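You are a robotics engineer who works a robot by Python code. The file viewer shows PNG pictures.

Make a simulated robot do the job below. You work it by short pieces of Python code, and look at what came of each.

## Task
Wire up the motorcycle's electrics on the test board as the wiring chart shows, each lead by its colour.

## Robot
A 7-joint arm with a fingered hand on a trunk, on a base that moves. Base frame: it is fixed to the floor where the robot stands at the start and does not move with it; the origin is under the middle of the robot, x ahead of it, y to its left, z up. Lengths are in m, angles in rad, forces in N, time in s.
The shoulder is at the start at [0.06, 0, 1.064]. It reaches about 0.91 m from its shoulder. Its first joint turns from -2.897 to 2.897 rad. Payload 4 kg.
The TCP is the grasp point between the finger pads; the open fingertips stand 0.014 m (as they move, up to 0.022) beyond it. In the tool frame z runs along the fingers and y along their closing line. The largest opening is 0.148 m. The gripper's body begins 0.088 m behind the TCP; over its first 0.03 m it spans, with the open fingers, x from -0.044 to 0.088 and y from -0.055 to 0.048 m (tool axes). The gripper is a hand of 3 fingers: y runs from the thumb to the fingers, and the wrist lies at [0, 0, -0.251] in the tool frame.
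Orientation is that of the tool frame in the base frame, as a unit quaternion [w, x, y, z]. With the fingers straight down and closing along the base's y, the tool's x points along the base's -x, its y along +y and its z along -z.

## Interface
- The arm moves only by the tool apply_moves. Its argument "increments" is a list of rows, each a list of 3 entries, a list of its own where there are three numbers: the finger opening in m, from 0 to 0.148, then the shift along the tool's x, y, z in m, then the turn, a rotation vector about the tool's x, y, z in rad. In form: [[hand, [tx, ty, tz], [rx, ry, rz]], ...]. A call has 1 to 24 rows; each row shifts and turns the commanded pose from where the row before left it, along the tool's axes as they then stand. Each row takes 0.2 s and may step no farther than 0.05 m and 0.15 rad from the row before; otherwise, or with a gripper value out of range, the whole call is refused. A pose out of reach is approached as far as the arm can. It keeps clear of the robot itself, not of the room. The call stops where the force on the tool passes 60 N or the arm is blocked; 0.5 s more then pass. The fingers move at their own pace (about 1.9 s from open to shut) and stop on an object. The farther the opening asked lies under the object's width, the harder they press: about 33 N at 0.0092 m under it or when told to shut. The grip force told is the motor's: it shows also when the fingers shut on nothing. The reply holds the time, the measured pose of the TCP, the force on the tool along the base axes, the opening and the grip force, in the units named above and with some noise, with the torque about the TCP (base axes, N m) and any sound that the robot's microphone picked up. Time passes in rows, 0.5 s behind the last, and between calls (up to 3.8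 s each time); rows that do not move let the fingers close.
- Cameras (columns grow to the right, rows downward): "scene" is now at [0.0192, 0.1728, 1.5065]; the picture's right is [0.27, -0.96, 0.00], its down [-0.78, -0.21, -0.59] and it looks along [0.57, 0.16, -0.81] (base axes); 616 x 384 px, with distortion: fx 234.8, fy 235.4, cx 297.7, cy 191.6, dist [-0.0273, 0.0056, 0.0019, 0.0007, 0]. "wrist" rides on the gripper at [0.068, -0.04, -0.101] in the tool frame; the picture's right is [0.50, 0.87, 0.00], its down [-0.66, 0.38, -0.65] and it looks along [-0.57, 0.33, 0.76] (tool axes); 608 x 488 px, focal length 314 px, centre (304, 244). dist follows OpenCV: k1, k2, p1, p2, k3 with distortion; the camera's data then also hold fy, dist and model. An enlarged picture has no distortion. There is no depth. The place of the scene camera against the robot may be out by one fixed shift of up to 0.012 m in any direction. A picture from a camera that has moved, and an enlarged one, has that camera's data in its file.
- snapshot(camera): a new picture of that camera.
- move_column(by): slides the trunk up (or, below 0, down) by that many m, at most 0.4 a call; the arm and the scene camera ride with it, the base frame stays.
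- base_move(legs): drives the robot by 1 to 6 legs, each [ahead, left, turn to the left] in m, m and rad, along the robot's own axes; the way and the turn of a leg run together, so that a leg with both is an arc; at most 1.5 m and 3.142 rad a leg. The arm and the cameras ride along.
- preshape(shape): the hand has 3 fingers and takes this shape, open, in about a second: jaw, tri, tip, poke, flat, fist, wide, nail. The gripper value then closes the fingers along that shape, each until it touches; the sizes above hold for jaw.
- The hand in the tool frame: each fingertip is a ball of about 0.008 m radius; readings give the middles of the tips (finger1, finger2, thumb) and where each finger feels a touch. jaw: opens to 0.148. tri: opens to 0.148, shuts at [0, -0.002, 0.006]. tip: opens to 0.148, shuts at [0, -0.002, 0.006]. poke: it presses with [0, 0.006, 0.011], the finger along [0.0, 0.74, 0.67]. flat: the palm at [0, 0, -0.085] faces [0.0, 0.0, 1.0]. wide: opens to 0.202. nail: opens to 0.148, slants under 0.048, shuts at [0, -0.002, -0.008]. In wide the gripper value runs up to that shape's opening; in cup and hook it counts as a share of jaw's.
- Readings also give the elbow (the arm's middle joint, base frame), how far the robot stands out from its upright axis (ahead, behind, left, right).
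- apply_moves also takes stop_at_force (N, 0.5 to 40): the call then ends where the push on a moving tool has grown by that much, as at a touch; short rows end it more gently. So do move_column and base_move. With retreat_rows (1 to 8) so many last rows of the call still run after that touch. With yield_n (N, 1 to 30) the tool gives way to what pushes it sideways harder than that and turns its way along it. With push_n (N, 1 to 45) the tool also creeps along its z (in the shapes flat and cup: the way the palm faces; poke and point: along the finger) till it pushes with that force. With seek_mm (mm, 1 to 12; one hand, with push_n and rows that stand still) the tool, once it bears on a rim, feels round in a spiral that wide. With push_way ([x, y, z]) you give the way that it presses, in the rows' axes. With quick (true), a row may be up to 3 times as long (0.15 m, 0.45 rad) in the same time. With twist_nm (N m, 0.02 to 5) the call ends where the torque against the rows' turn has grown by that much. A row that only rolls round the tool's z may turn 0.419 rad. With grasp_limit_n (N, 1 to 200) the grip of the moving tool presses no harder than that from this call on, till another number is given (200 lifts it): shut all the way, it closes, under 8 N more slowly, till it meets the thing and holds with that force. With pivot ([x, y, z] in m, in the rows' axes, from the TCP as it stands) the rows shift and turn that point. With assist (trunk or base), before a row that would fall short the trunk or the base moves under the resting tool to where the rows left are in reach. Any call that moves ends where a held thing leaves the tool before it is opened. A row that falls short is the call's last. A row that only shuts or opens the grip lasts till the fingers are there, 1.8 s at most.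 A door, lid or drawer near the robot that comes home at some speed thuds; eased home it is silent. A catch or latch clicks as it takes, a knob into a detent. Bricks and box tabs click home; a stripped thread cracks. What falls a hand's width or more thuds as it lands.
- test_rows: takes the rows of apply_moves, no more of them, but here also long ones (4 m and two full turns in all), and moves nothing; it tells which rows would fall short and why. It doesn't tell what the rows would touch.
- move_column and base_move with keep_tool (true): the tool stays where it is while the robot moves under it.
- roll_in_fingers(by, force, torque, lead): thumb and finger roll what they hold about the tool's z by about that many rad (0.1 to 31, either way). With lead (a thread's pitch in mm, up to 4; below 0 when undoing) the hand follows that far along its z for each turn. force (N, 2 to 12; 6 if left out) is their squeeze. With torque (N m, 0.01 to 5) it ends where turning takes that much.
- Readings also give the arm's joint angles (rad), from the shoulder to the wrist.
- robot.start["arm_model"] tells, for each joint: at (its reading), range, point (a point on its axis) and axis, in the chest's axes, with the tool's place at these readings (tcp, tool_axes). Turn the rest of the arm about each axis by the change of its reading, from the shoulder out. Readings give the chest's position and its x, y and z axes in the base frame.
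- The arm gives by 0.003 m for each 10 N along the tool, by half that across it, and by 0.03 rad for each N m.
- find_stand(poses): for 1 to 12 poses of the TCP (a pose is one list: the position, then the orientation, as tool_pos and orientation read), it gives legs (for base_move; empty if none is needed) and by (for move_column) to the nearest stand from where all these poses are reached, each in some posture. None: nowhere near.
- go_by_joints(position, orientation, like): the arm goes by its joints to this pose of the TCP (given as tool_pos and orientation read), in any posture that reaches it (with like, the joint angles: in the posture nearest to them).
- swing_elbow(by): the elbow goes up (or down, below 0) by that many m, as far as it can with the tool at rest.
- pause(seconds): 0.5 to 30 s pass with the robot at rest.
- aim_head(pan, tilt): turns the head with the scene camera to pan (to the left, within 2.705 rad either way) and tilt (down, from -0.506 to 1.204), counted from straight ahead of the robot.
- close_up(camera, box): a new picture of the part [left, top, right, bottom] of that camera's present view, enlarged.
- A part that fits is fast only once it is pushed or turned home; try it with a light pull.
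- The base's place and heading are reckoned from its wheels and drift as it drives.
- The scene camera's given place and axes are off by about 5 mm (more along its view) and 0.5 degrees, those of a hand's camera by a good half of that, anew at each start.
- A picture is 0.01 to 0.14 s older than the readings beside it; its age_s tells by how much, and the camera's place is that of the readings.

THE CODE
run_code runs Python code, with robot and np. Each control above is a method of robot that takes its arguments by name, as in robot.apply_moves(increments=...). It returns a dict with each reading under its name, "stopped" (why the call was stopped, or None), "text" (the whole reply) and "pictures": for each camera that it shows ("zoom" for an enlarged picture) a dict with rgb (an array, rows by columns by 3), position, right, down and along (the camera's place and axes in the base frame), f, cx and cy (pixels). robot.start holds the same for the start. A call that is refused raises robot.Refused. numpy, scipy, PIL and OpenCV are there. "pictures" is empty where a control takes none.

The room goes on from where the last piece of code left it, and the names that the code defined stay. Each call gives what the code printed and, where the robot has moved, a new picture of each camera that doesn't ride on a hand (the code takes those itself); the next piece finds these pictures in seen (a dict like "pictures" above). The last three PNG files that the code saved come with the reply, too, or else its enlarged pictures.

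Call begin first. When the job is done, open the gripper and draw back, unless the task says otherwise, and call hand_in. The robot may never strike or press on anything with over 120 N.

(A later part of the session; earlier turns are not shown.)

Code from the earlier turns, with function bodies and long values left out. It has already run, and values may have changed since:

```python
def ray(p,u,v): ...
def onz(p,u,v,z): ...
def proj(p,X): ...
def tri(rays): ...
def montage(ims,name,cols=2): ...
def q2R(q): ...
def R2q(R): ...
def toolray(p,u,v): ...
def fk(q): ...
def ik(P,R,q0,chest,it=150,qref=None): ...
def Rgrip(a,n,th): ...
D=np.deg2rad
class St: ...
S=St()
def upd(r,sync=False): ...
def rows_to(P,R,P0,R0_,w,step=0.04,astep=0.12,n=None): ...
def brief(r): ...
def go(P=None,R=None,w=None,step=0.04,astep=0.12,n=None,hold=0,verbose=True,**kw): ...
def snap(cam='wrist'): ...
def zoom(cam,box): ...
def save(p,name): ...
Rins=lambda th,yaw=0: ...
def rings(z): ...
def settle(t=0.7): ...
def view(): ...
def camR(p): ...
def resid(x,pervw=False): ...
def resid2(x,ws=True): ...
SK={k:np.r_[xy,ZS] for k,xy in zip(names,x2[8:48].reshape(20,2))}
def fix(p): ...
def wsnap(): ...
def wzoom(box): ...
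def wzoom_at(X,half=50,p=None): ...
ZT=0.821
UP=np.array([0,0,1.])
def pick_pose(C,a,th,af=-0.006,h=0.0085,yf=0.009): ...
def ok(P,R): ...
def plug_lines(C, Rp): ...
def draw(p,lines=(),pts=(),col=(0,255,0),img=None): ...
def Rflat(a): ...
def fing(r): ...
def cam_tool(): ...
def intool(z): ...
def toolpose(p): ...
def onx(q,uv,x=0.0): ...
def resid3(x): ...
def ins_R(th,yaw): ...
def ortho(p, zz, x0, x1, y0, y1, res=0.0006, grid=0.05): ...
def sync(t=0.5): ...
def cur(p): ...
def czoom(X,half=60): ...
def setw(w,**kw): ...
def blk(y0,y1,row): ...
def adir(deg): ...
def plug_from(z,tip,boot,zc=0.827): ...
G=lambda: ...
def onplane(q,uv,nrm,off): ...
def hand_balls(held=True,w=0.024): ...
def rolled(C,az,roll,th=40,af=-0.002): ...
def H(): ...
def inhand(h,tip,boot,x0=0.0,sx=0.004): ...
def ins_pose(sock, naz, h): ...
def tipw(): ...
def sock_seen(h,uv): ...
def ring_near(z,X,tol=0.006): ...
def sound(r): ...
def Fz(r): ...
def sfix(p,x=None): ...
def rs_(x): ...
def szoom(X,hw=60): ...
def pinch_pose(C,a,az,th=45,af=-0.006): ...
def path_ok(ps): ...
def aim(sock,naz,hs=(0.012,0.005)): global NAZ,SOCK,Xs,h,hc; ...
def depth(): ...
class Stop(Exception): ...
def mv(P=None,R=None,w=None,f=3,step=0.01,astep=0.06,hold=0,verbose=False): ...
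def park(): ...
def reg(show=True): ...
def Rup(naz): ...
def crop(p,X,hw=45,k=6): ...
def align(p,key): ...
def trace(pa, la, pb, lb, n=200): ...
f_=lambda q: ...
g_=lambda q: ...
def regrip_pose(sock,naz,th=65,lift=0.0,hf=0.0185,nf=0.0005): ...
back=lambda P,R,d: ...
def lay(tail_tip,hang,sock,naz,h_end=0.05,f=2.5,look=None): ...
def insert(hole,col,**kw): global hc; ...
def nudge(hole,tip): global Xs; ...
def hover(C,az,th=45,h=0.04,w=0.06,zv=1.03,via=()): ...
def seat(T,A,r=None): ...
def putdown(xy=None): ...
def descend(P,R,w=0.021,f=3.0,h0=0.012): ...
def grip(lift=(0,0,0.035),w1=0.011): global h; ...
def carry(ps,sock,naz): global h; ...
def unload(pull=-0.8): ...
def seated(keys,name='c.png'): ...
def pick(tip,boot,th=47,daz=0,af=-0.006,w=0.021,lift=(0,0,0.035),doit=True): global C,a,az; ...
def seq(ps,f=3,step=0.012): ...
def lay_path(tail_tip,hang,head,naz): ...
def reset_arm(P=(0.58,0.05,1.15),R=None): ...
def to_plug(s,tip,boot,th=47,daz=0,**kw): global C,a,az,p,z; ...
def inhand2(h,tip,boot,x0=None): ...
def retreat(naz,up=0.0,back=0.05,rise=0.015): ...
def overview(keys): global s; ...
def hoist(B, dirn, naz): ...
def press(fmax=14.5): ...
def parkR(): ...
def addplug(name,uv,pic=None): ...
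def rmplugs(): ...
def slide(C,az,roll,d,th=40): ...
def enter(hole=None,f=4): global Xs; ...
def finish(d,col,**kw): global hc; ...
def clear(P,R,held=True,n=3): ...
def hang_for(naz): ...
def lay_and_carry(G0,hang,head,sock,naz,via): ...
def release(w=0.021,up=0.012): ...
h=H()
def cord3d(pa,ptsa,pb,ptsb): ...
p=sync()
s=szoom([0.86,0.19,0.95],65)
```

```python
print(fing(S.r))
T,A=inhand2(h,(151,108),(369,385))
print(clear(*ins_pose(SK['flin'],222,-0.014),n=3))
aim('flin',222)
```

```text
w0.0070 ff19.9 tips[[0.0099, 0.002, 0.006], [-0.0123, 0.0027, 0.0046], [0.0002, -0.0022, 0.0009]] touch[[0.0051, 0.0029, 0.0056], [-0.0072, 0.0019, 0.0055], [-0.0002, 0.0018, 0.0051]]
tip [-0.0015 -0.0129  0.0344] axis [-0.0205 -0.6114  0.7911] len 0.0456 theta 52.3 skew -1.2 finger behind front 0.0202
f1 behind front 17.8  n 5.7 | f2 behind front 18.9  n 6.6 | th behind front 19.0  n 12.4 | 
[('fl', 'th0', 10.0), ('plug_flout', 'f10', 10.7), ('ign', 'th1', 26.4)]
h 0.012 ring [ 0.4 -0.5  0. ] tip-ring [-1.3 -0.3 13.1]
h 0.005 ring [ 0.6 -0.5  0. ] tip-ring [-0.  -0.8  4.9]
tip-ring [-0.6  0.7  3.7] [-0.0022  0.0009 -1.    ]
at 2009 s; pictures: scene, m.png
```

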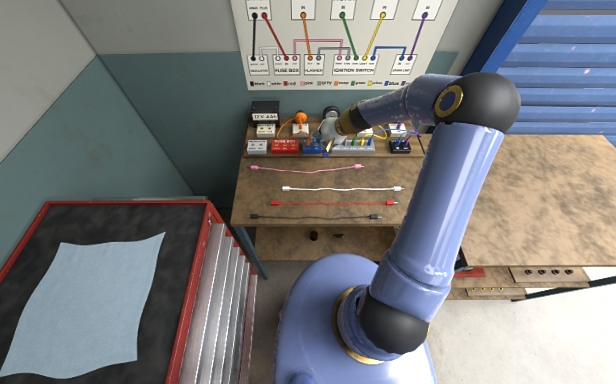

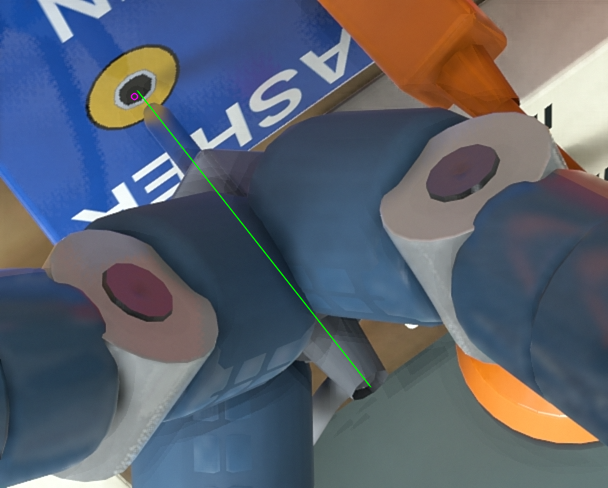

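```python
try:
    finish(enter((135,90)),'grey')
except Stop as e:
    print('STOP',e)
```

```text
shift [ 0.7 -0.1 -4.5]
P[0.8358, 0.2399, 0.884] F[-1.2, 0.2, -1.4] M[0.01, 0.02, 0.0] w0.0061 ff19.6 stopped in row 9: the force on the tool changed by as much as was asked; the commanded pose now lies on the row's line, as far along as the tool got err [ 0.8 -0.1  1.8] [ 0.001 -0.005  0.002]
enter depth 4.1 [-0.42, -0.22, -1.74] []
4.5:1.8 5.5:2.7 6.2:4.1 6.5:5.3 7.8:7.0 9.5:8.6 10.3:10.2 12.0:8.1(heard: snap) 12.4:9.7 12.7:11.9 [-2.49, -2.95, 11.87]
pull: depth 12.0 [0.21, -1.61, -1.14] []
open 0.0221 [0.89, 0.61, 2.57] [None, None, [-0.0042, -0.0189, 0.0141]] []
[]
at 2034 s; pictures: scene, m.png
```

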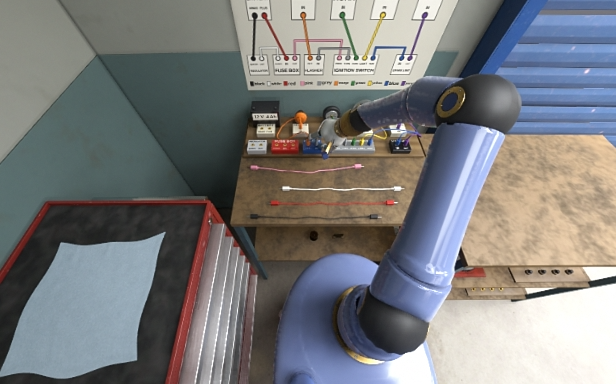

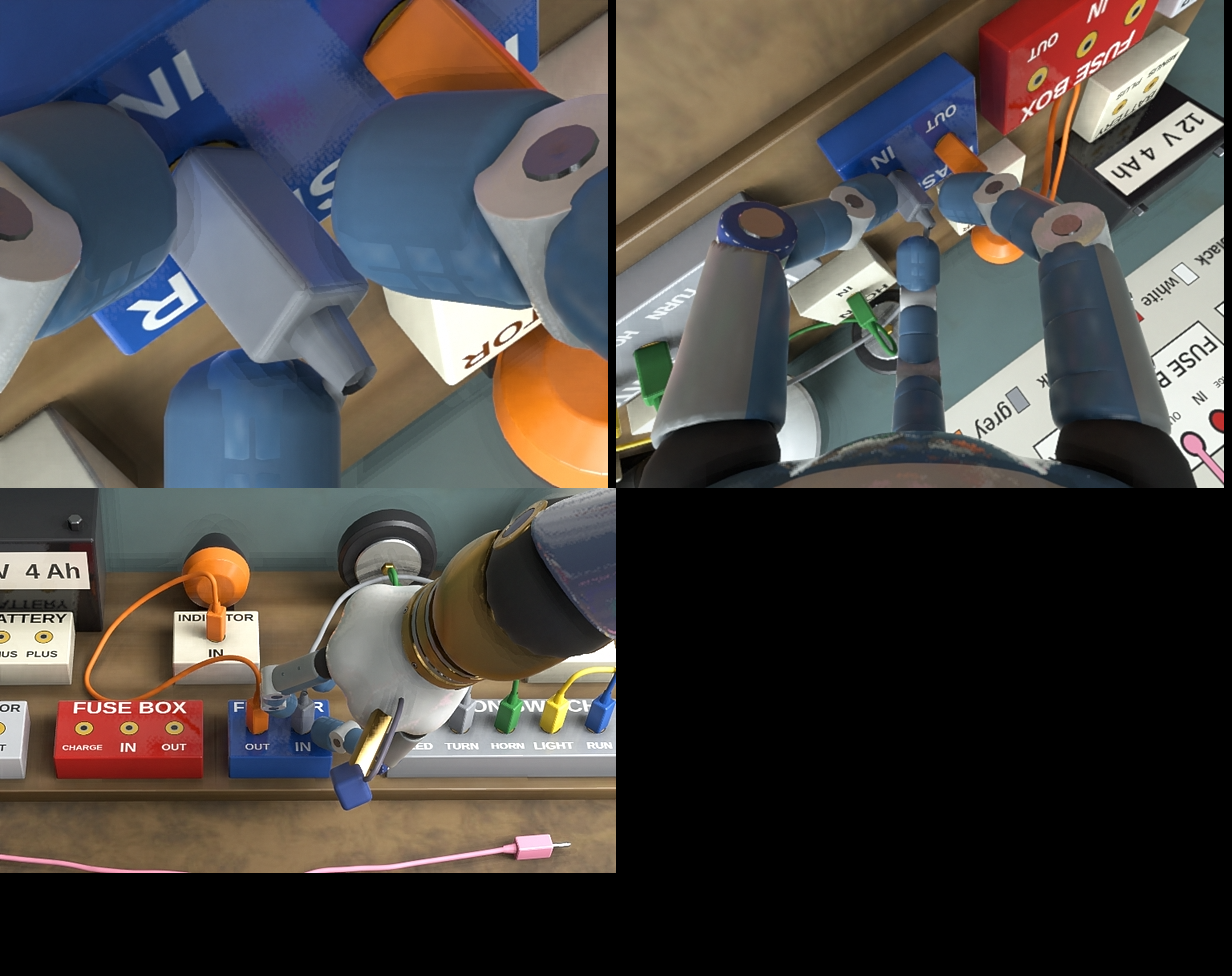

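```python
try:
    retreat(208,rise=0.006); overview(['flin','turn','flout','ihorn'])
except Stop as e: print('STOP',e)
```

```text
[1.278, 0.257, 0.555, 1.527, 0.211, 1.436, -1.716]
at 2057 s; pictures: scene, c.png, s.png
```

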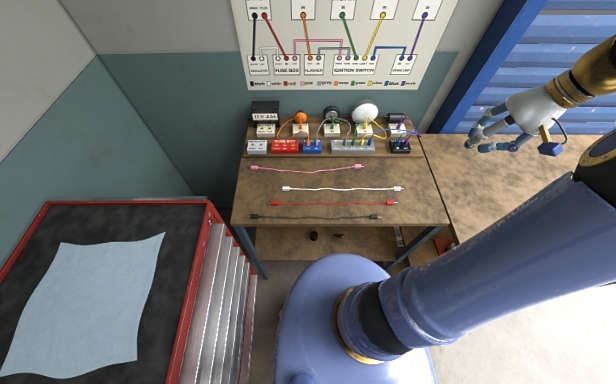

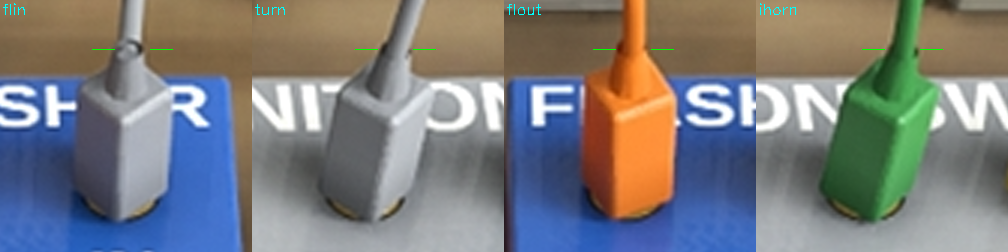

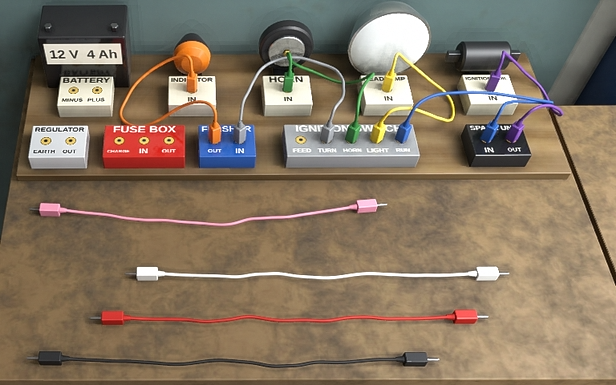

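```python
C,a=plug_from(s,(387,205),(350,208)); az=np.degrees(np.arctan2(a[1],a[0]))
for th in (47,43):
  for da in (0,6,12,16):
    P,R=pinch_pose(C,a,az+da,th,af=-0.0065); print(th,da,clear(P,R,0.021,n=3))
```

```text
plug [0.7595 0.0943 0.827 ] az -84.1 len 0.0456
47 0 [('board', 'f21', 6.2), ('ign', 'f21', 9.7), ('plug_turn', 'f21', 28.7)]
47 6 [('board', 'f21', 9.6), ('ign', 'f21', 15.0), ('plug_turn', 'f21', 34.9)]
47 12 [('board', 'f21', 13.6), ('ign', 'f21', 20.7), ('plug_turn', 'f21', 41.0)]
47 16 [('board', 'f21', 16.3), ('ign', 'f21', 24.7), ('plug_turn', 'f21', 44.7)]
43 0 [('board', 'f21', 7.7), ('ign', 'f21', 9.5), ('plug_turn', 'f21', 28.3)]
43 6 [('board', 'f21', 10.7), ('ign', 'f21', 14.7), ('plug_turn', 'f21', 34.2)]
43 12 [('board', 'f21', 14.2), ('ign', 'f21', 20.3), ('plug_turn', 'f21', 40.4)]
43 16 [('board', 'f21', 16.6), ('ign', 'f21', 24.1), ('plug_turn', 'f21', 44.2)]
at 2057 s; pictures: none, as the robot has not moved
```

```python
try:
    mv([0.62,0.02,1.08],Rgrip(adir(-78),UP,D(10)),step=0.03,astep=0.1,f=4)
    p,z=hover(C,az+7,47,w=0.05)
except Stop as e: print('STOP',e)
```

```text
clear [('ign', 'f20', 21.9), ('board', 'f20', 29.8), ('plug_turn', 'f21', 33.1)] [('board', 'f21', 10.6), ('ign', 'f21', 16.5), ('plug_turn', 'f21', 36.3)]
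[0.18, 0.843, 0.595, 1.744, -1.36, 1.33, -0.656]
at 2077 s; pictures: scene, m.png
```

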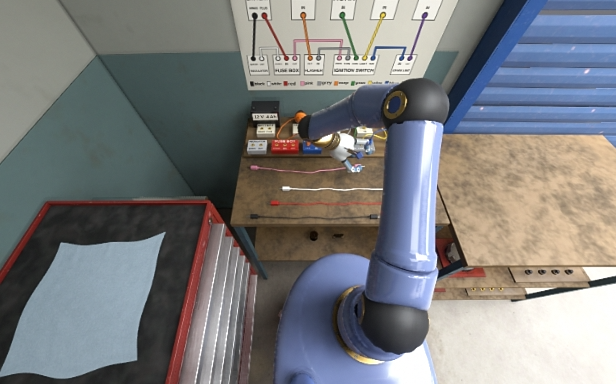

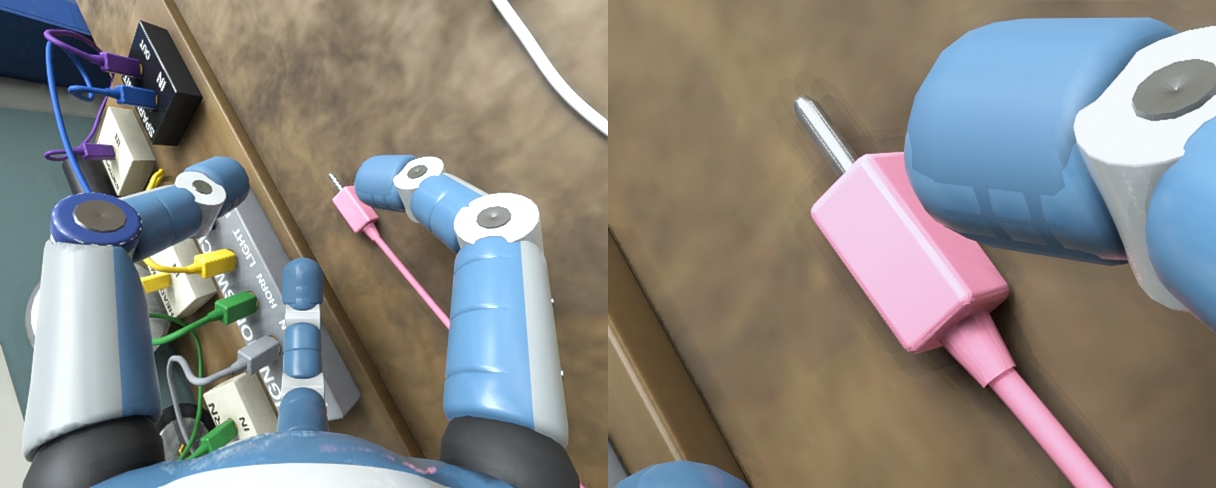

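```python
pick((801-608,101),(1001-608,376),af=-0.0065,daz=5,lift=(-0.008,0,0.035))
```

```text
plug [0.7605 0.095  0.827 ] az -84.1 len 0.0453
[('board', 'f21', 8.2), ('ign', 'f21', 13.1), ('plug_turn', 'f21', 33.1)]
P[0.7605, 0.0995, 0.8385] F[0.3, -0.5, 3.3] M[-0.02, 0.03, 0.02] w0.0192 ff0.1 stopped in row 6: the force on the tool changed by as much as was asked; the commanded pose now lies on the row's line, as far along as the tool got err [ 0.4 -0.2  3.3] [ 0.    -0.004  0.002]
down [ 0.5 -1.1 -1.6] [0.34, -0.67, 2.87] [[0.0178, 0.0148, 0.0115], [-0.0157, 0.0143, 0.0115], None]
w0.0105 ff0.1 tips[[0.012, 0.0063, 0.006], [-0.0124, 0.0071, 0.0071], [0.0007, -0.0144, 0.0051]] touch[[0.006, 0.0068, 0.0073], [-0.0062, 0.0076, 0.0073], None]
w0.0104 ff7.6 tips[[0.0124, 0.0045, 0.0053], [-0.0111, 0.0029, 0.0053], [-0.0006, -0.007, 0.0022]] touch[[0.0075, 0.003, 0.0052], [-0.0045, 0.0027, 0.0054], [-0.0004, -0.0023, 0.0072]]
w0.0092 ff20.2 tips[[0.011, 0.0037, 0.0047], [-0.0102, 0.0024, 0.005], [-0.0002, -0.0041, 0.001]] touch[[0.0077, 0.0047, 0.0045], [-0.005, 0.0025, 0.0048], [-0.001, 0.0005, 0.0057]]
at 2093 s; pictures: scene, m.png
```

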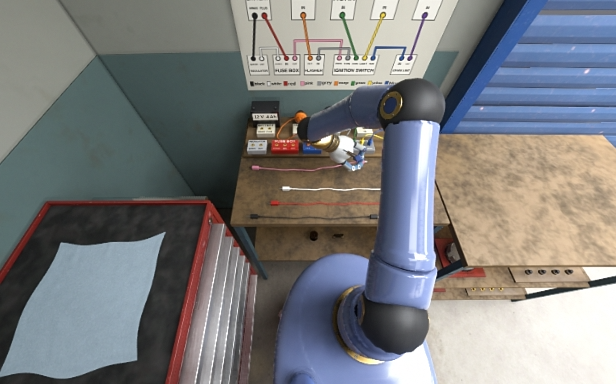

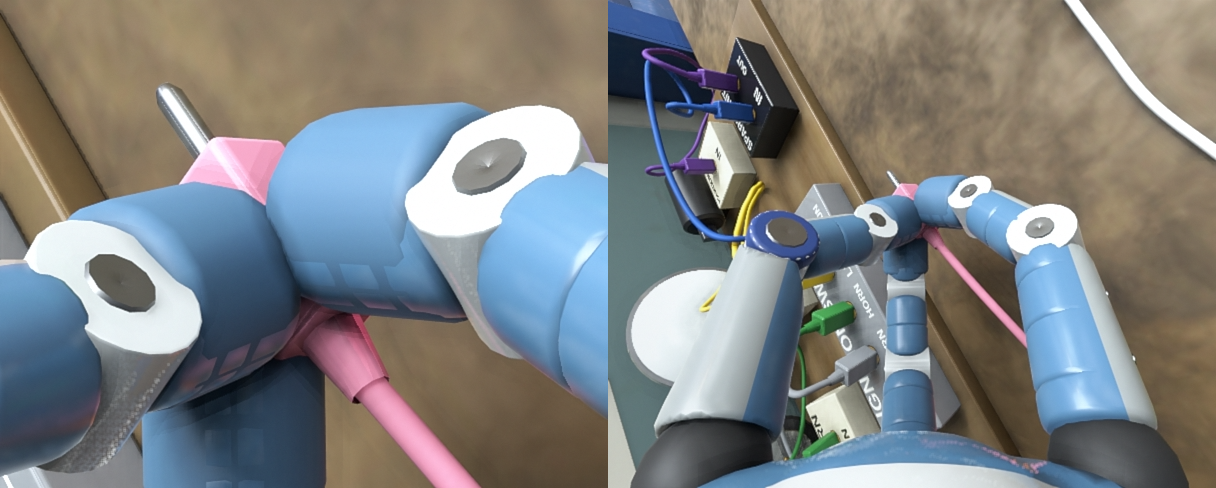

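```python
T,A=inhand2(h,(164,91),(372,391))
def lay_path(tail_tip,hang,head,naz):
    G0=np.r_[tail_tip[:2],ZT]; H0=G0-hang; u=adir(head)
    return [ins_pose(H0+[0,0,0.04],naz,0),ins_pose(H0+[0,0,0.004],naz,0)]+[ins_pose(H0+u*a_-UP*b_,naz,0) for a_,b_ in ((0.025,0.006),(0.055,0.025),(0.095,0.07),(0.145,0.135))]
try:
    mv(S.P+[-0.025,0.015,0.04],step=0.008)
    ps=hoist([0.725,0.478],[0,-1,0],255); ps[0]=ins_pose([0.715,0.17,0.94],250,0)
    print([clear(*q,n=1) for q in ps[:2]])
    seq(ps)
    seq([ins_pose([0.68,0.24,1.19],205,0),ins_pose([0.675,0.06,1.19],138,0)],step=0.02)
except Stop as e: print('STOP',e)
robot.pause(seconds=2); p=sync(); s=szoom(tipw()+[0,0,-0.22],80); print(S.r['joint angles'],S.r['elbow'])
save(s,'m.png')
```

```text
tip [ 0.0019 -0.0127  0.0333] axis [ 0.0503 -0.6137  0.788 ] len 0.0456 theta 52.1 skew 2.9 finger behind front 0.0193
f1 behind front 18.2  n 5.7 | f2 behind front 18.2  n 5.2 | th behind front 17.8  n 13.4 | 
[[('plug_turn', 'f20', 139.3)], [('plug_flin', 'f20', 189.4)]]
[2.014, 0.316, 2.325, 1.796, -0.836, 1.274, 1.101] [0.2442, 0.0652, 1.3878]
at 2139 s; pictures: scene, m.png
```

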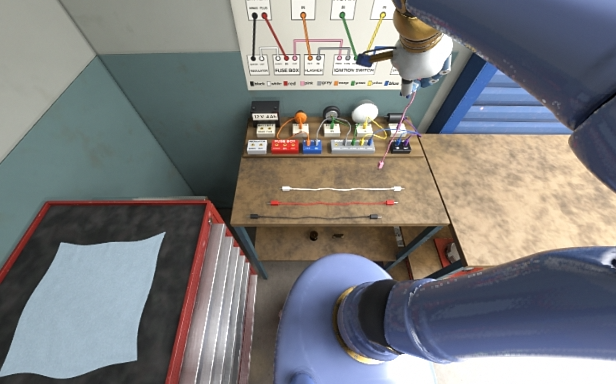

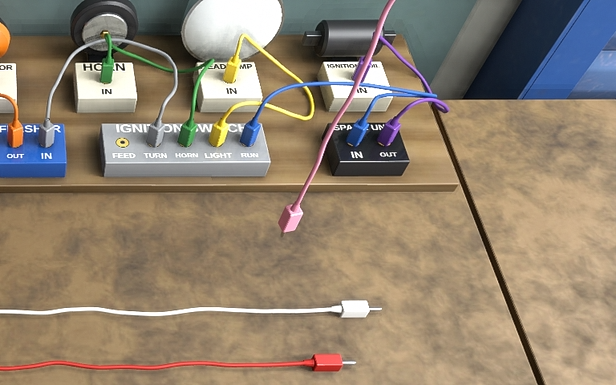

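```python
Xh=onz(s,282,237,tipw()[2]-0.306); hang=Xh-tipw(); print(hang)
ps=lay_path([0.69,0.025],hang,60,138)
print([ (P+R@T).round(3) for P,R in ps])
print([clear(*q,n=1) for q in ps[-2:]])
for n_ in (130,138,146): print(n_,clear(*ins_pose(SK['feed'],n_,-0.014),n=3),clear(*ins_pose(SK['feed'],n_,-0.014),0.021,n=3))
print(path_ok(ps+[ins_pose(SK['feed'],138,0.07),ins_pose(SK['feed'],138,-0.02)]))
```

```text
[ 0.0252 -0.0127 -0.306 ]
[array([0.665, 0.038, 1.167]), array([0.665, 0.038, 1.131]), array([0.677, 0.059, 1.121]), array([0.692, 0.085, 1.102]), array([0.712, 0.12 , 1.057]), array([0.737, 0.163, 0.992])]
[[('plug_turn', 'f10', 230.1)], [('plug_turn', 'f10', 165.6)]]
130 [('ign', 'th0', 9.1), ('plug_turn', 'f20', 12.5), ('fl', 'th1', 18.5)] [('ign', 'th0', -3.9), ('plug_turn', 'f20', 7.2), ('fl', 'th1', 16.3)]
138 [('ign', 'th0', 9.1), ('plug_turn', 'f20', 10.5), ('fl', 'th1', 24.8)] [('ign', 'th0', -3.9), ('plug_turn', 'f20', 4.7), ('board', 'th0', 17.0)]
146 [('plug_turn', 'f20', 8.3), ('ign', 'th0', 9.1), ('plug_flin', 'f11', 29.0)] [('ign', 'th0', -3.9), ('plug_turn', 'f20', 2.3), ('board', 'th0', 17.0)]
True
at 2139 s; pictures: scene
```

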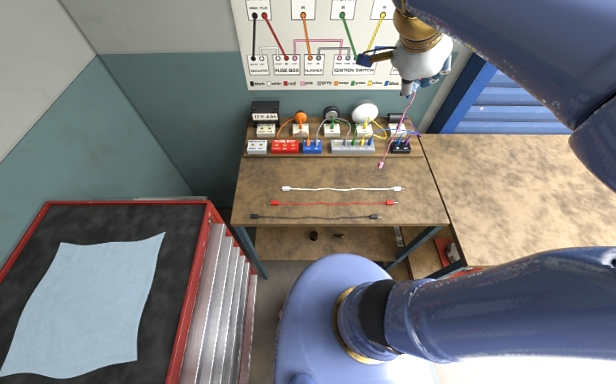

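```python
lay_and_carry([0.69,0.025],hang,60,'feed',138,[-0.05,0.0])
```

```text
clear [('ign', 'th0', 9.1), ('plug_turn', 'f20', 10.5), ('fl', 'th1', 24.8)]
[2.292, -0.785, 2.311, 1.723, -0.03, 0.45, 0.983]
at 2166 s; pictures: scene, m.png
```

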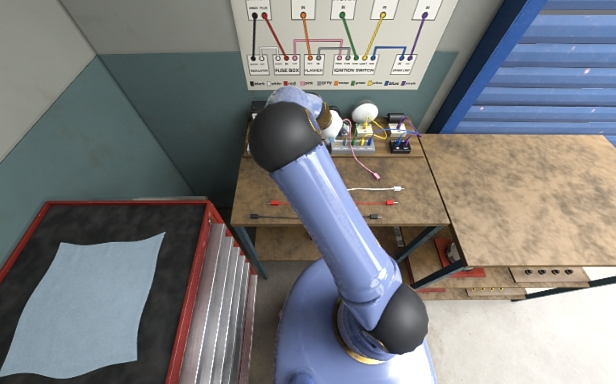

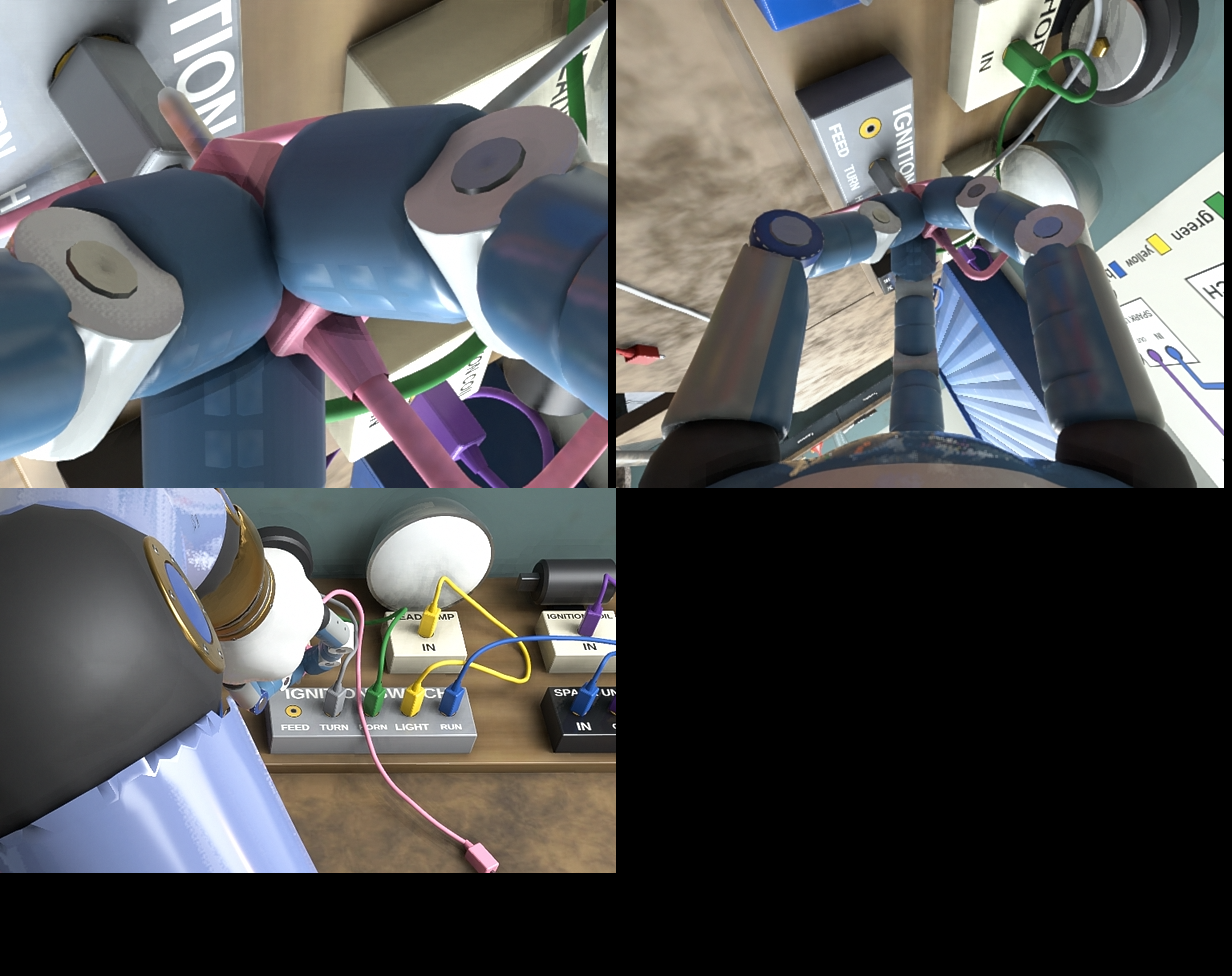

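```python
T,A=inhand2(h,(167,93),(371,390))
aim('feed',136)
```

```text
tip [ 0.0017 -0.0123  0.0335] axis [ 0.037  -0.5931  0.8043] len 0.0456 theta 53.6 skew 2.1 finger behind front 0.0192
f1 behind front 18.3  n 5.2 | f2 behind front 18.0  n 5.0 | th behind front 14.6  n 15.1 | 
h 0.012 ring [ 0.5 -1.1  0. ] tip-ring [-1.8  1.5 12.3]
h 0.005 ring [0.1 0.2 0. ] tip-ring [ 0.1 -0.5  4.8]
tip-ring [ 0.6 -1.   5.1] [-0.0027 -0.0009 -1.    ]
at 2171 s; pictures: scene, m.png
```

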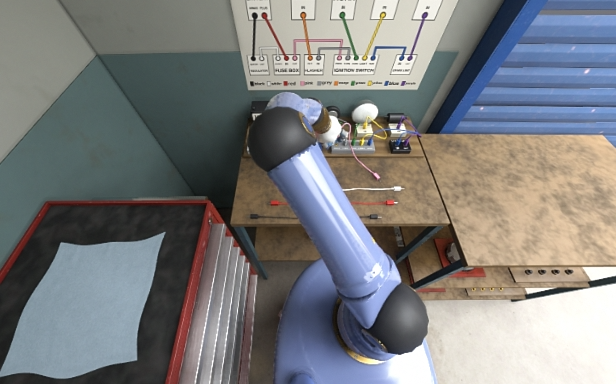

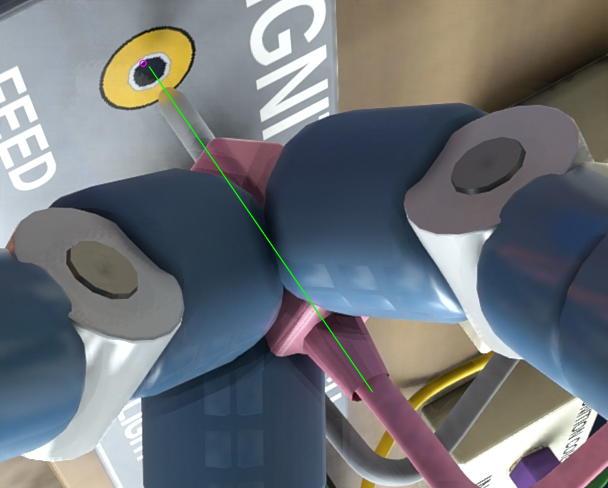

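```python
try:
    finish(enter((149,70)),'pink')
except Stop as e:
    print('STOP',e)
```

```text
shift [-0.1 -0.6 -5.1]
enter depth 4.1 [0.25, 1.88, 3.65] []
6.8:2.9 7.7:4.1 8.3:6.1 8.9:7.3 9.3:8.7 9.7:10.6 13.6:7.9(heard: snap) 14.2:8.9 14.6:12.0 [0.35, 2.3, 12.0]
pull: depth 12.5 [2.93, 2.53, -1.23] []
open 0.0217 [0.48, -0.31, 3.42] [None, None, [0.0046, -0.0183, 0.0143]] []
[]
at 2199 s; pictures: scene, m.png
```

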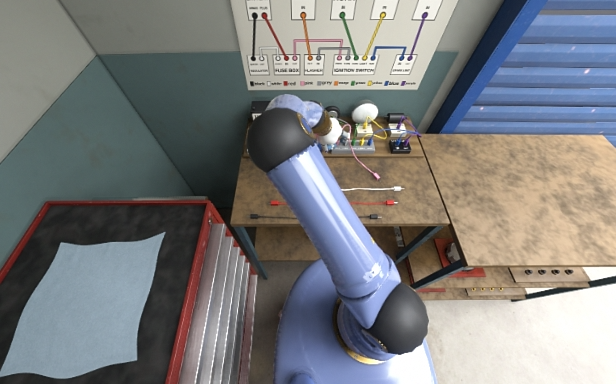

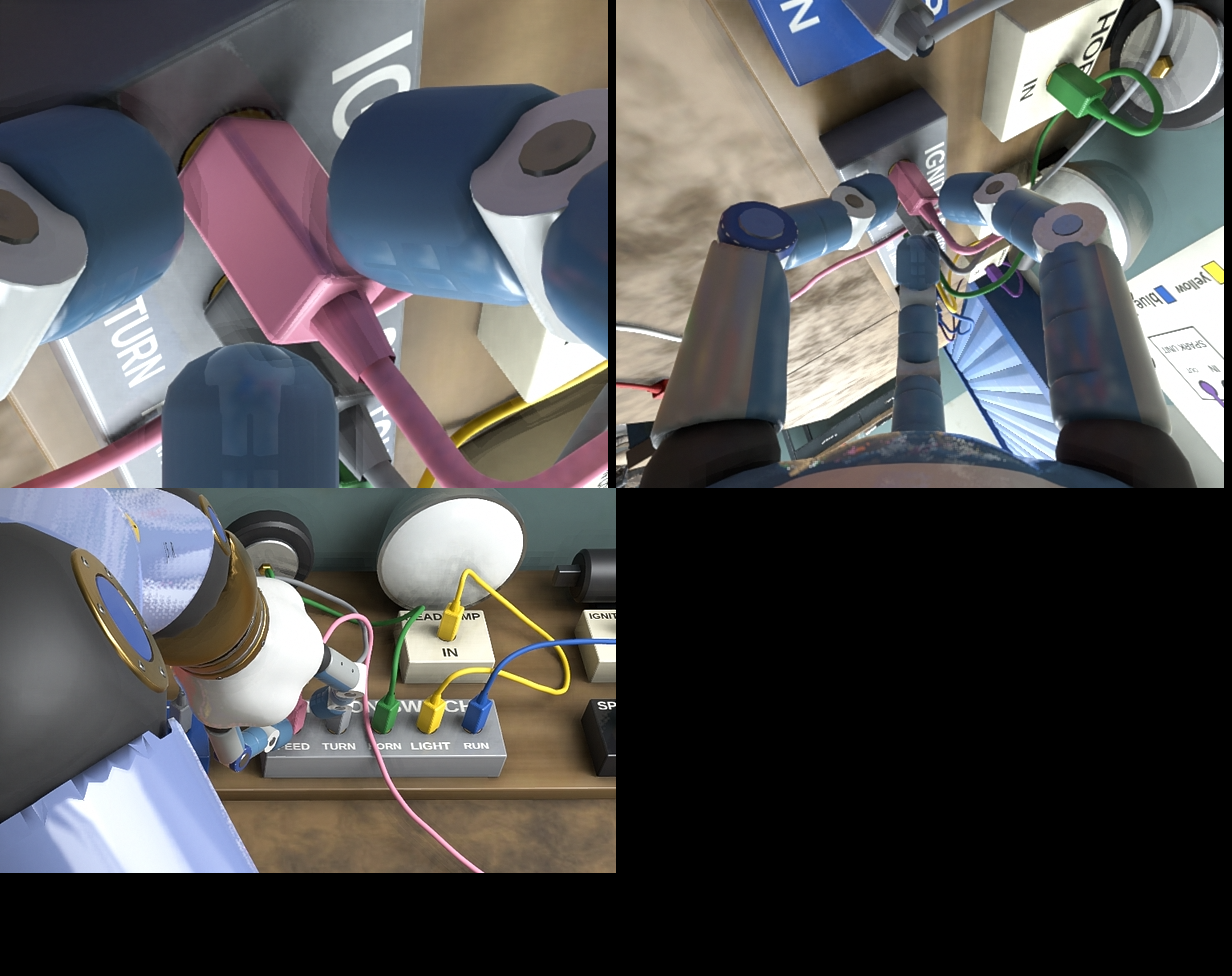

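```python
try:
    mv(S.P+0.016*adir(145)+[0,0,0.018],step=0.004,f=2); retreat(170,back=0.035,rise=0.025)
    p=sync()
    mv([0.66,0.14,1.15],Rins(75,10),step=0.03,astep=0.1,f=3); reset_arm((0.56,-0.12,1.14),Rins(70,55))
    s=szoom([0.78,0.13,0.86],55); montage([p['rgb'],s['rgb']],'m.png')
except Stop as e: print('STOP',e)
```

```text
None [0.843, 0.199, -0.112, 1.517, 0.354, 1.548, -1.93]
at 2219 s; pictures: scene, m.png
```

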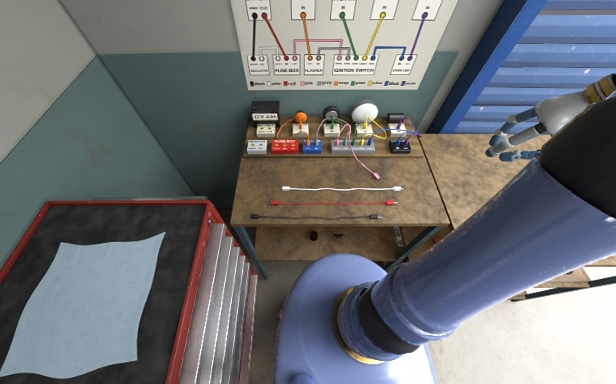

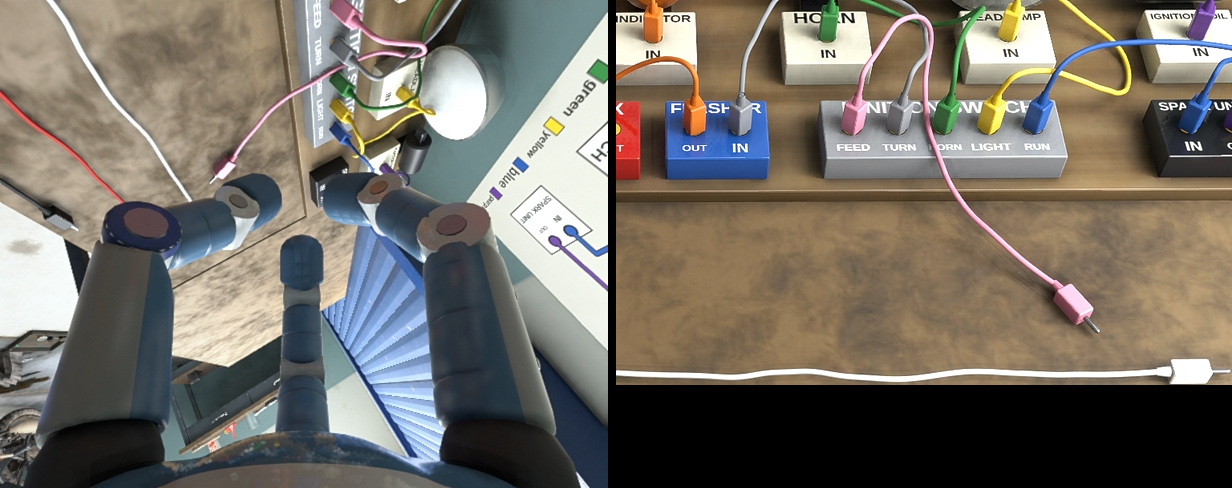

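```python
C,a=plug_from(s,(1098-616,332),(1054-616,283)); az=np.degrees(np.arctan2(a[1],a[0]))
for th in (47,43):
  for da in (0,8,14):
    P,R=pinch_pose(C,a,az+da,th,af=-0.0065); print(th,da,clear(P,R,0.021,n=3))
try:
    mv([0.62,0.0,1.10],Rgrip(adir(-120),UP,D(10)),step=0.03,astep=0.1,f=4)
    p,z=hover(C,az+10,45,w=0.05,zv=0.98)
except Stop as e: print('STOP',e)
```

```text
plug [0.715  0.0339 0.827 ] az -151.2 len 0.0446
47 0 [('plug_light', 'body', 8.3), ('plug_ihorn', 'body', 14.3), ('plug_run', 'body', 17.7)]
47 8 [('plug_light', 'body', 15.1), ('plug_ihorn', 'body', 15.7), ('board', 'f21', 17.6)]
47 14 [('board', 'f21', 17.2), ('plug_ihorn', 'body', 19.1), ('ign', 'f22', 19.5)]
43 0 [('plug_light', 'body', 16.8), ('board', 'f21', 21.8), ('ign', 'f22', 22.7)]
43 8 [('board', 'f21', 20.3), ('ign', 'f22', 22.1), ('plug_light', 'body', 22.3)]
43 14 [('board', 'f21', 19.8), ('ign', 'f22', 22.5), ('plug_ihorn', 'body', 27.4)]
clear [('ign', 'f21', 37.4), ('plug_run', 'f22', 42.8), ('board', 'f21', 47.6)] [('board', 'f21', 19.4), ('plug_light', 'body', 21.5), ('ign', 'f22', 21.5)]
[0.031, 1.051, 0.037, 1.084, -0.487, 1.665, -0.545]
at 2237 s; pictures: scene, m.png
```

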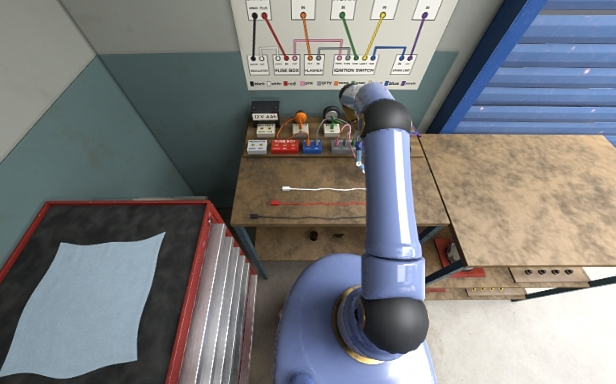

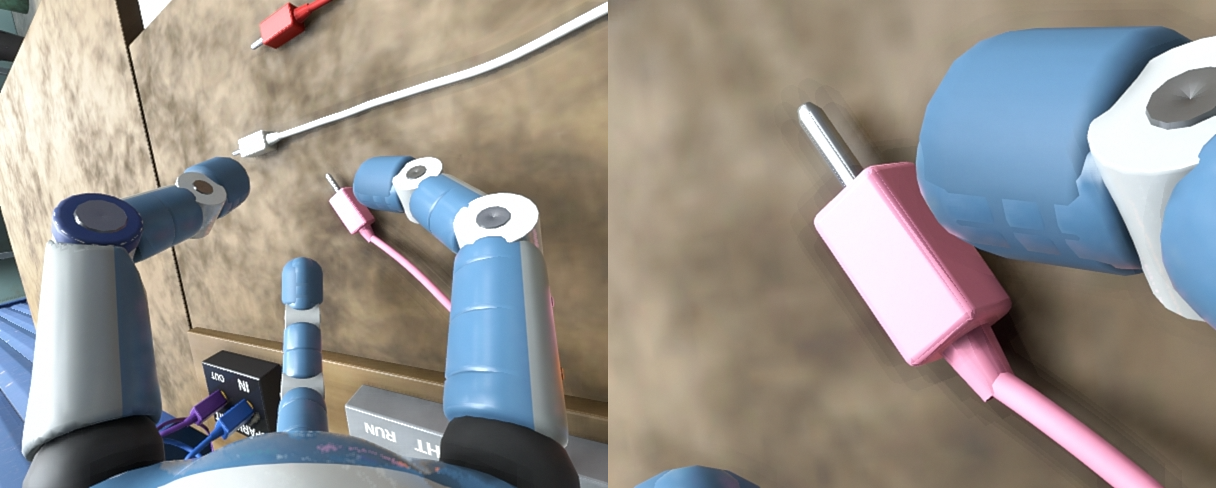

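```python
pick((806-608,107),(999-608,387),th=45,daz=9,af=-0.0065,lift=(-0.005,-0.003,0.035))
```

```text
plug [0.7173 0.0335 0.827 ] az -150.9 len 0.0447
[('board', 'f21', 17.0), ('plug_light', 'body', 18.1), ('ign', 'f22', 18.5)]
P[0.7218, 0.0368, 0.8392] F[0.8, -0.4, 1.6] M[-0.02, 0.01, 0.01] w0.0210 ff0.1 stopped in row 7: the force on the tool changed by as much as was asked; the commanded pose now lies on the row's line, as far along as the tool got err [0.5 1.5 4.1] [-0.001  0.001  0.002]
down [-1.   1.  -1.6] [-0.1, 0.09, 1.43] [[0.0128, 0.0119, 0.0143], [-0.0129, 0.0132, 0.0152], None]
w0.0131 ff8.1 tips[[0.0104, 0.0026, 0.004], [-0.0112, 0.004, 0.0039], [0.0008, -0.0075, 0.0031]] touch[[0.006, 0.003, 0.0049], [-0.006, 0.0037, 0.0038], [-0.0002, -0.003, 0.0066]]
w0.0130 ff19.5 tips[[0.0106, 0.0028, 0.0039], [-0.0119, 0.0042, 0.0037], [0.0, -0.0045, 0.0014]] touch[[0.0063, 0.0035, 0.0034], [-0.005, 0.0035, 0.0037], [0.0008, -0.0006, 0.0061]]
at 2251 s; pictures: scene, m.png
```

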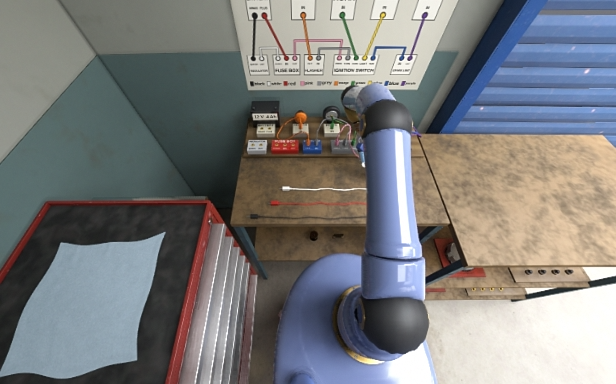

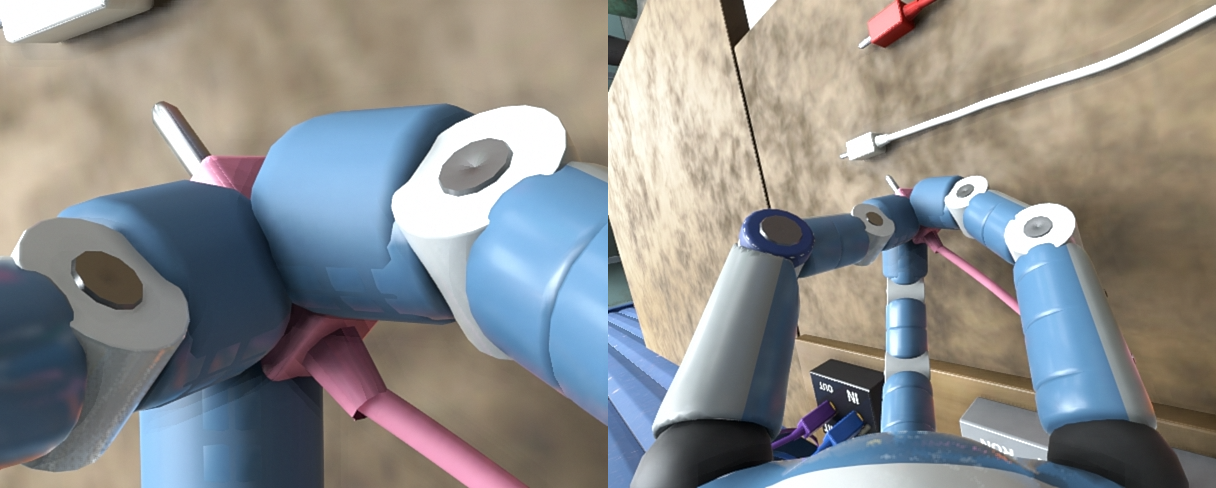

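```python
T,A=inhand2(h,(160,108),(371,404))
for n_ in (135,145,160,175): print(n_,clear(*ins_pose(SK['fout'],n_,-0.014),n=3),clear(*ins_pose(SK['fout'],n_,-0.014),0.021,n=2))
try:
    seq([(S.P+[-0.015,-0.005,0.04],S.R),ins_pose([0.70,0.04,0.96],218,0),ins_pose([0.77,0.14,1.07],195,0),ins_pose([0.86,0.26,1.06],160,0),ins_pose([0.865,0.33,0.98],150,0)])
except Stop as e: print('STOP',e)
p=sync(); s=szoom([0.86,0.26,0.92],65); montage([p['rgb'],s['rgb']],'m.png'); print(S.r['joint angles'])
```

```text
tip [ 0.0005 -0.0125  0.0316] axis [ 0.0214 -0.6018  0.7983] len 0.0456 theta 53.0 skew 1.2 finger behind front 0.0178
f1 behind front 17.1  n 5.2 | f2 behind front 18.6  n 3.6 | th behind front 14.9  n 12.2 | 
135 [('fuse', 'th0', 7.7), ('board', 'th0', 28.6), ('fl', 'f20', 29.6)] [('fuse', 'th0', -5.2), ('board', 'th0', 15.7)]
145 [('fuse', 'th0', 7.7), ('fl', 'f20', 28.4), ('plug_flout', 'f20', 28.6)] [('fuse', 'th0', -5.2), ('board', 'th0', 15.7)]
160 [('fuse', 'th0', 7.7), ('plug_flout', 'f20', 23.4), ('fl', 'f20', 26.9)] [('fuse', 'th0', -5.2), ('board', 'th0', 15.7)]
175 [('fuse', 'th0', 7.7), ('plug_flout', 'f21', 19.3), ('fl', 'f20', 25.8)] [('fuse', 'th0', -5.2), ('plug_flout', 'f21', 14.4)]
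[-0.342, 0.649, 0.234, 1.344, -0.86, 0.986, 1.435]
at 2277 s; pictures: scene, m.png
```

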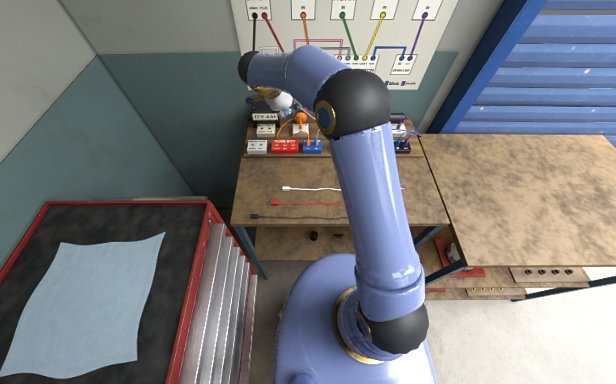

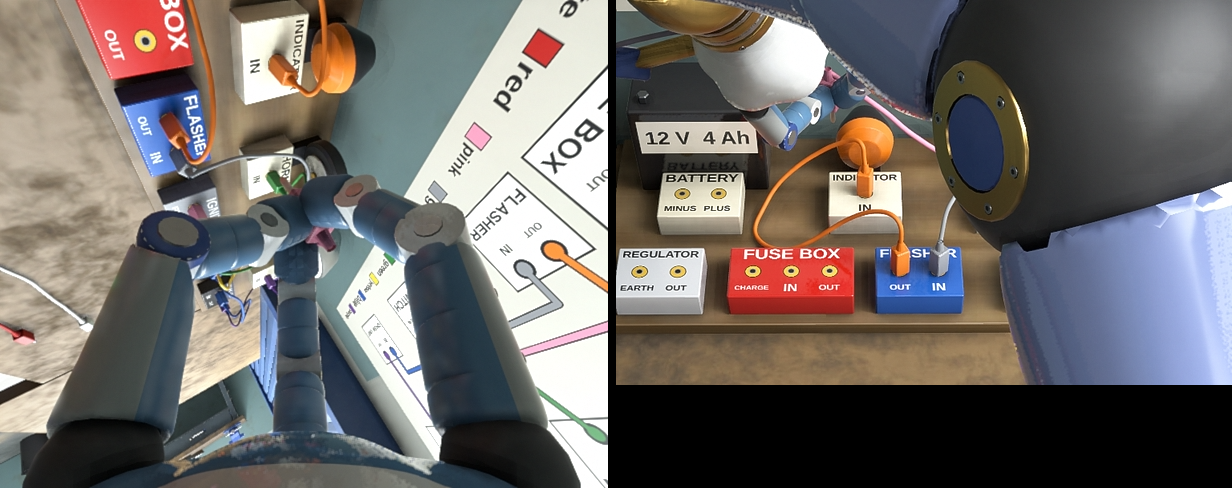

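```python
carry([ins_pose([0.835,0.334,0.925],150,0)],'fout',150)
```

```text
clear [('fuse', 'th0', 7.7), ('plug_flout', 'f20', 26.7), ('fl', 'f20', 27.9)]
[-0.426, 0.716, 0.14, 1.534, -0.984, 0.81, 1.702]
at 2282 s; pictures: scene, m.png
```

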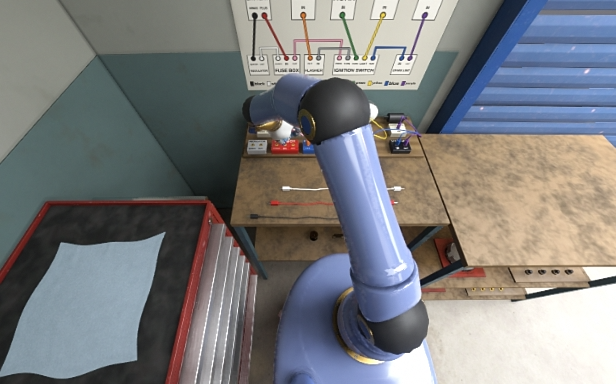

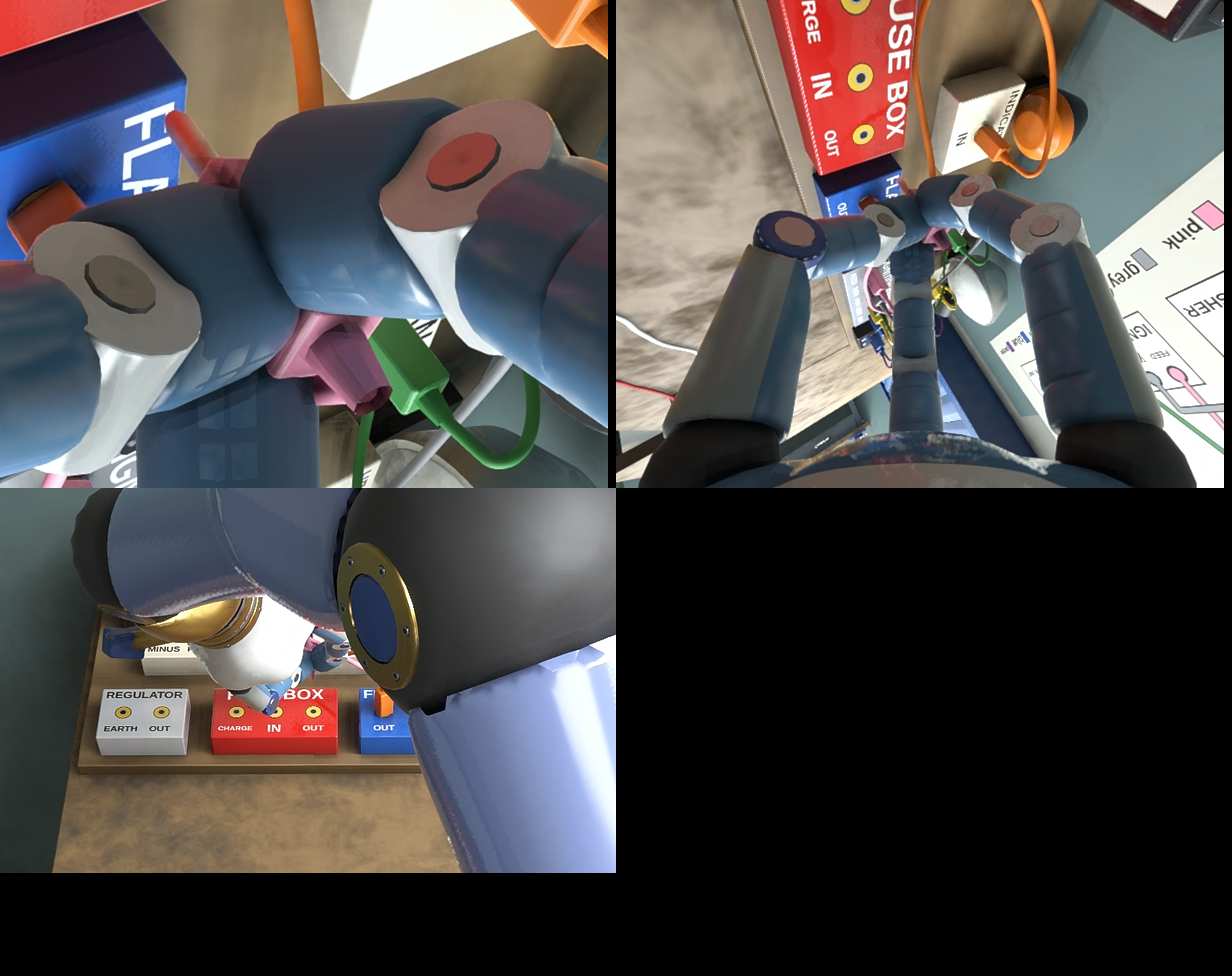

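```python
print(fing(S.r))
T,A=inhand2(h,(174,116),(373,400))
aim('fout',150)
```

```text
w0.0111 ff20.1 tips[[0.0108, 0.0005, 0.0045], [-0.0106, 0.0032, 0.0047], [-0.0004, -0.0032, 0.0012]] touch[[0.0065, 0.001, 0.0042], [-0.0061, 0.0034, 0.0039], [0.0007, 0.0008, 0.0039]]
tip [-0.0004 -0.0102  0.0331] axis [-0.0154 -0.5459  0.8377] len 0.0456 theta 56.9 skew -0.9 finger behind front 0.0178
f1 behind front 16.0  n 6.8 | f2 behind front 16.9  n 4.9 | th behind front 16.5  n 11.9 | 
h 0.012 ring [0.2 0.2 0. ] tip-ring [-0.8  1.6 12. ]
h 0.005 ring [-0.1 -0.7  0. ] tip-ring [-0.3  0.5  6.5]
tip-ring [ 0.1 -0.8  4.9] [-0.0002 -0.0023 -1.    ]
at 2287 s; pictures: scene, m.png
```

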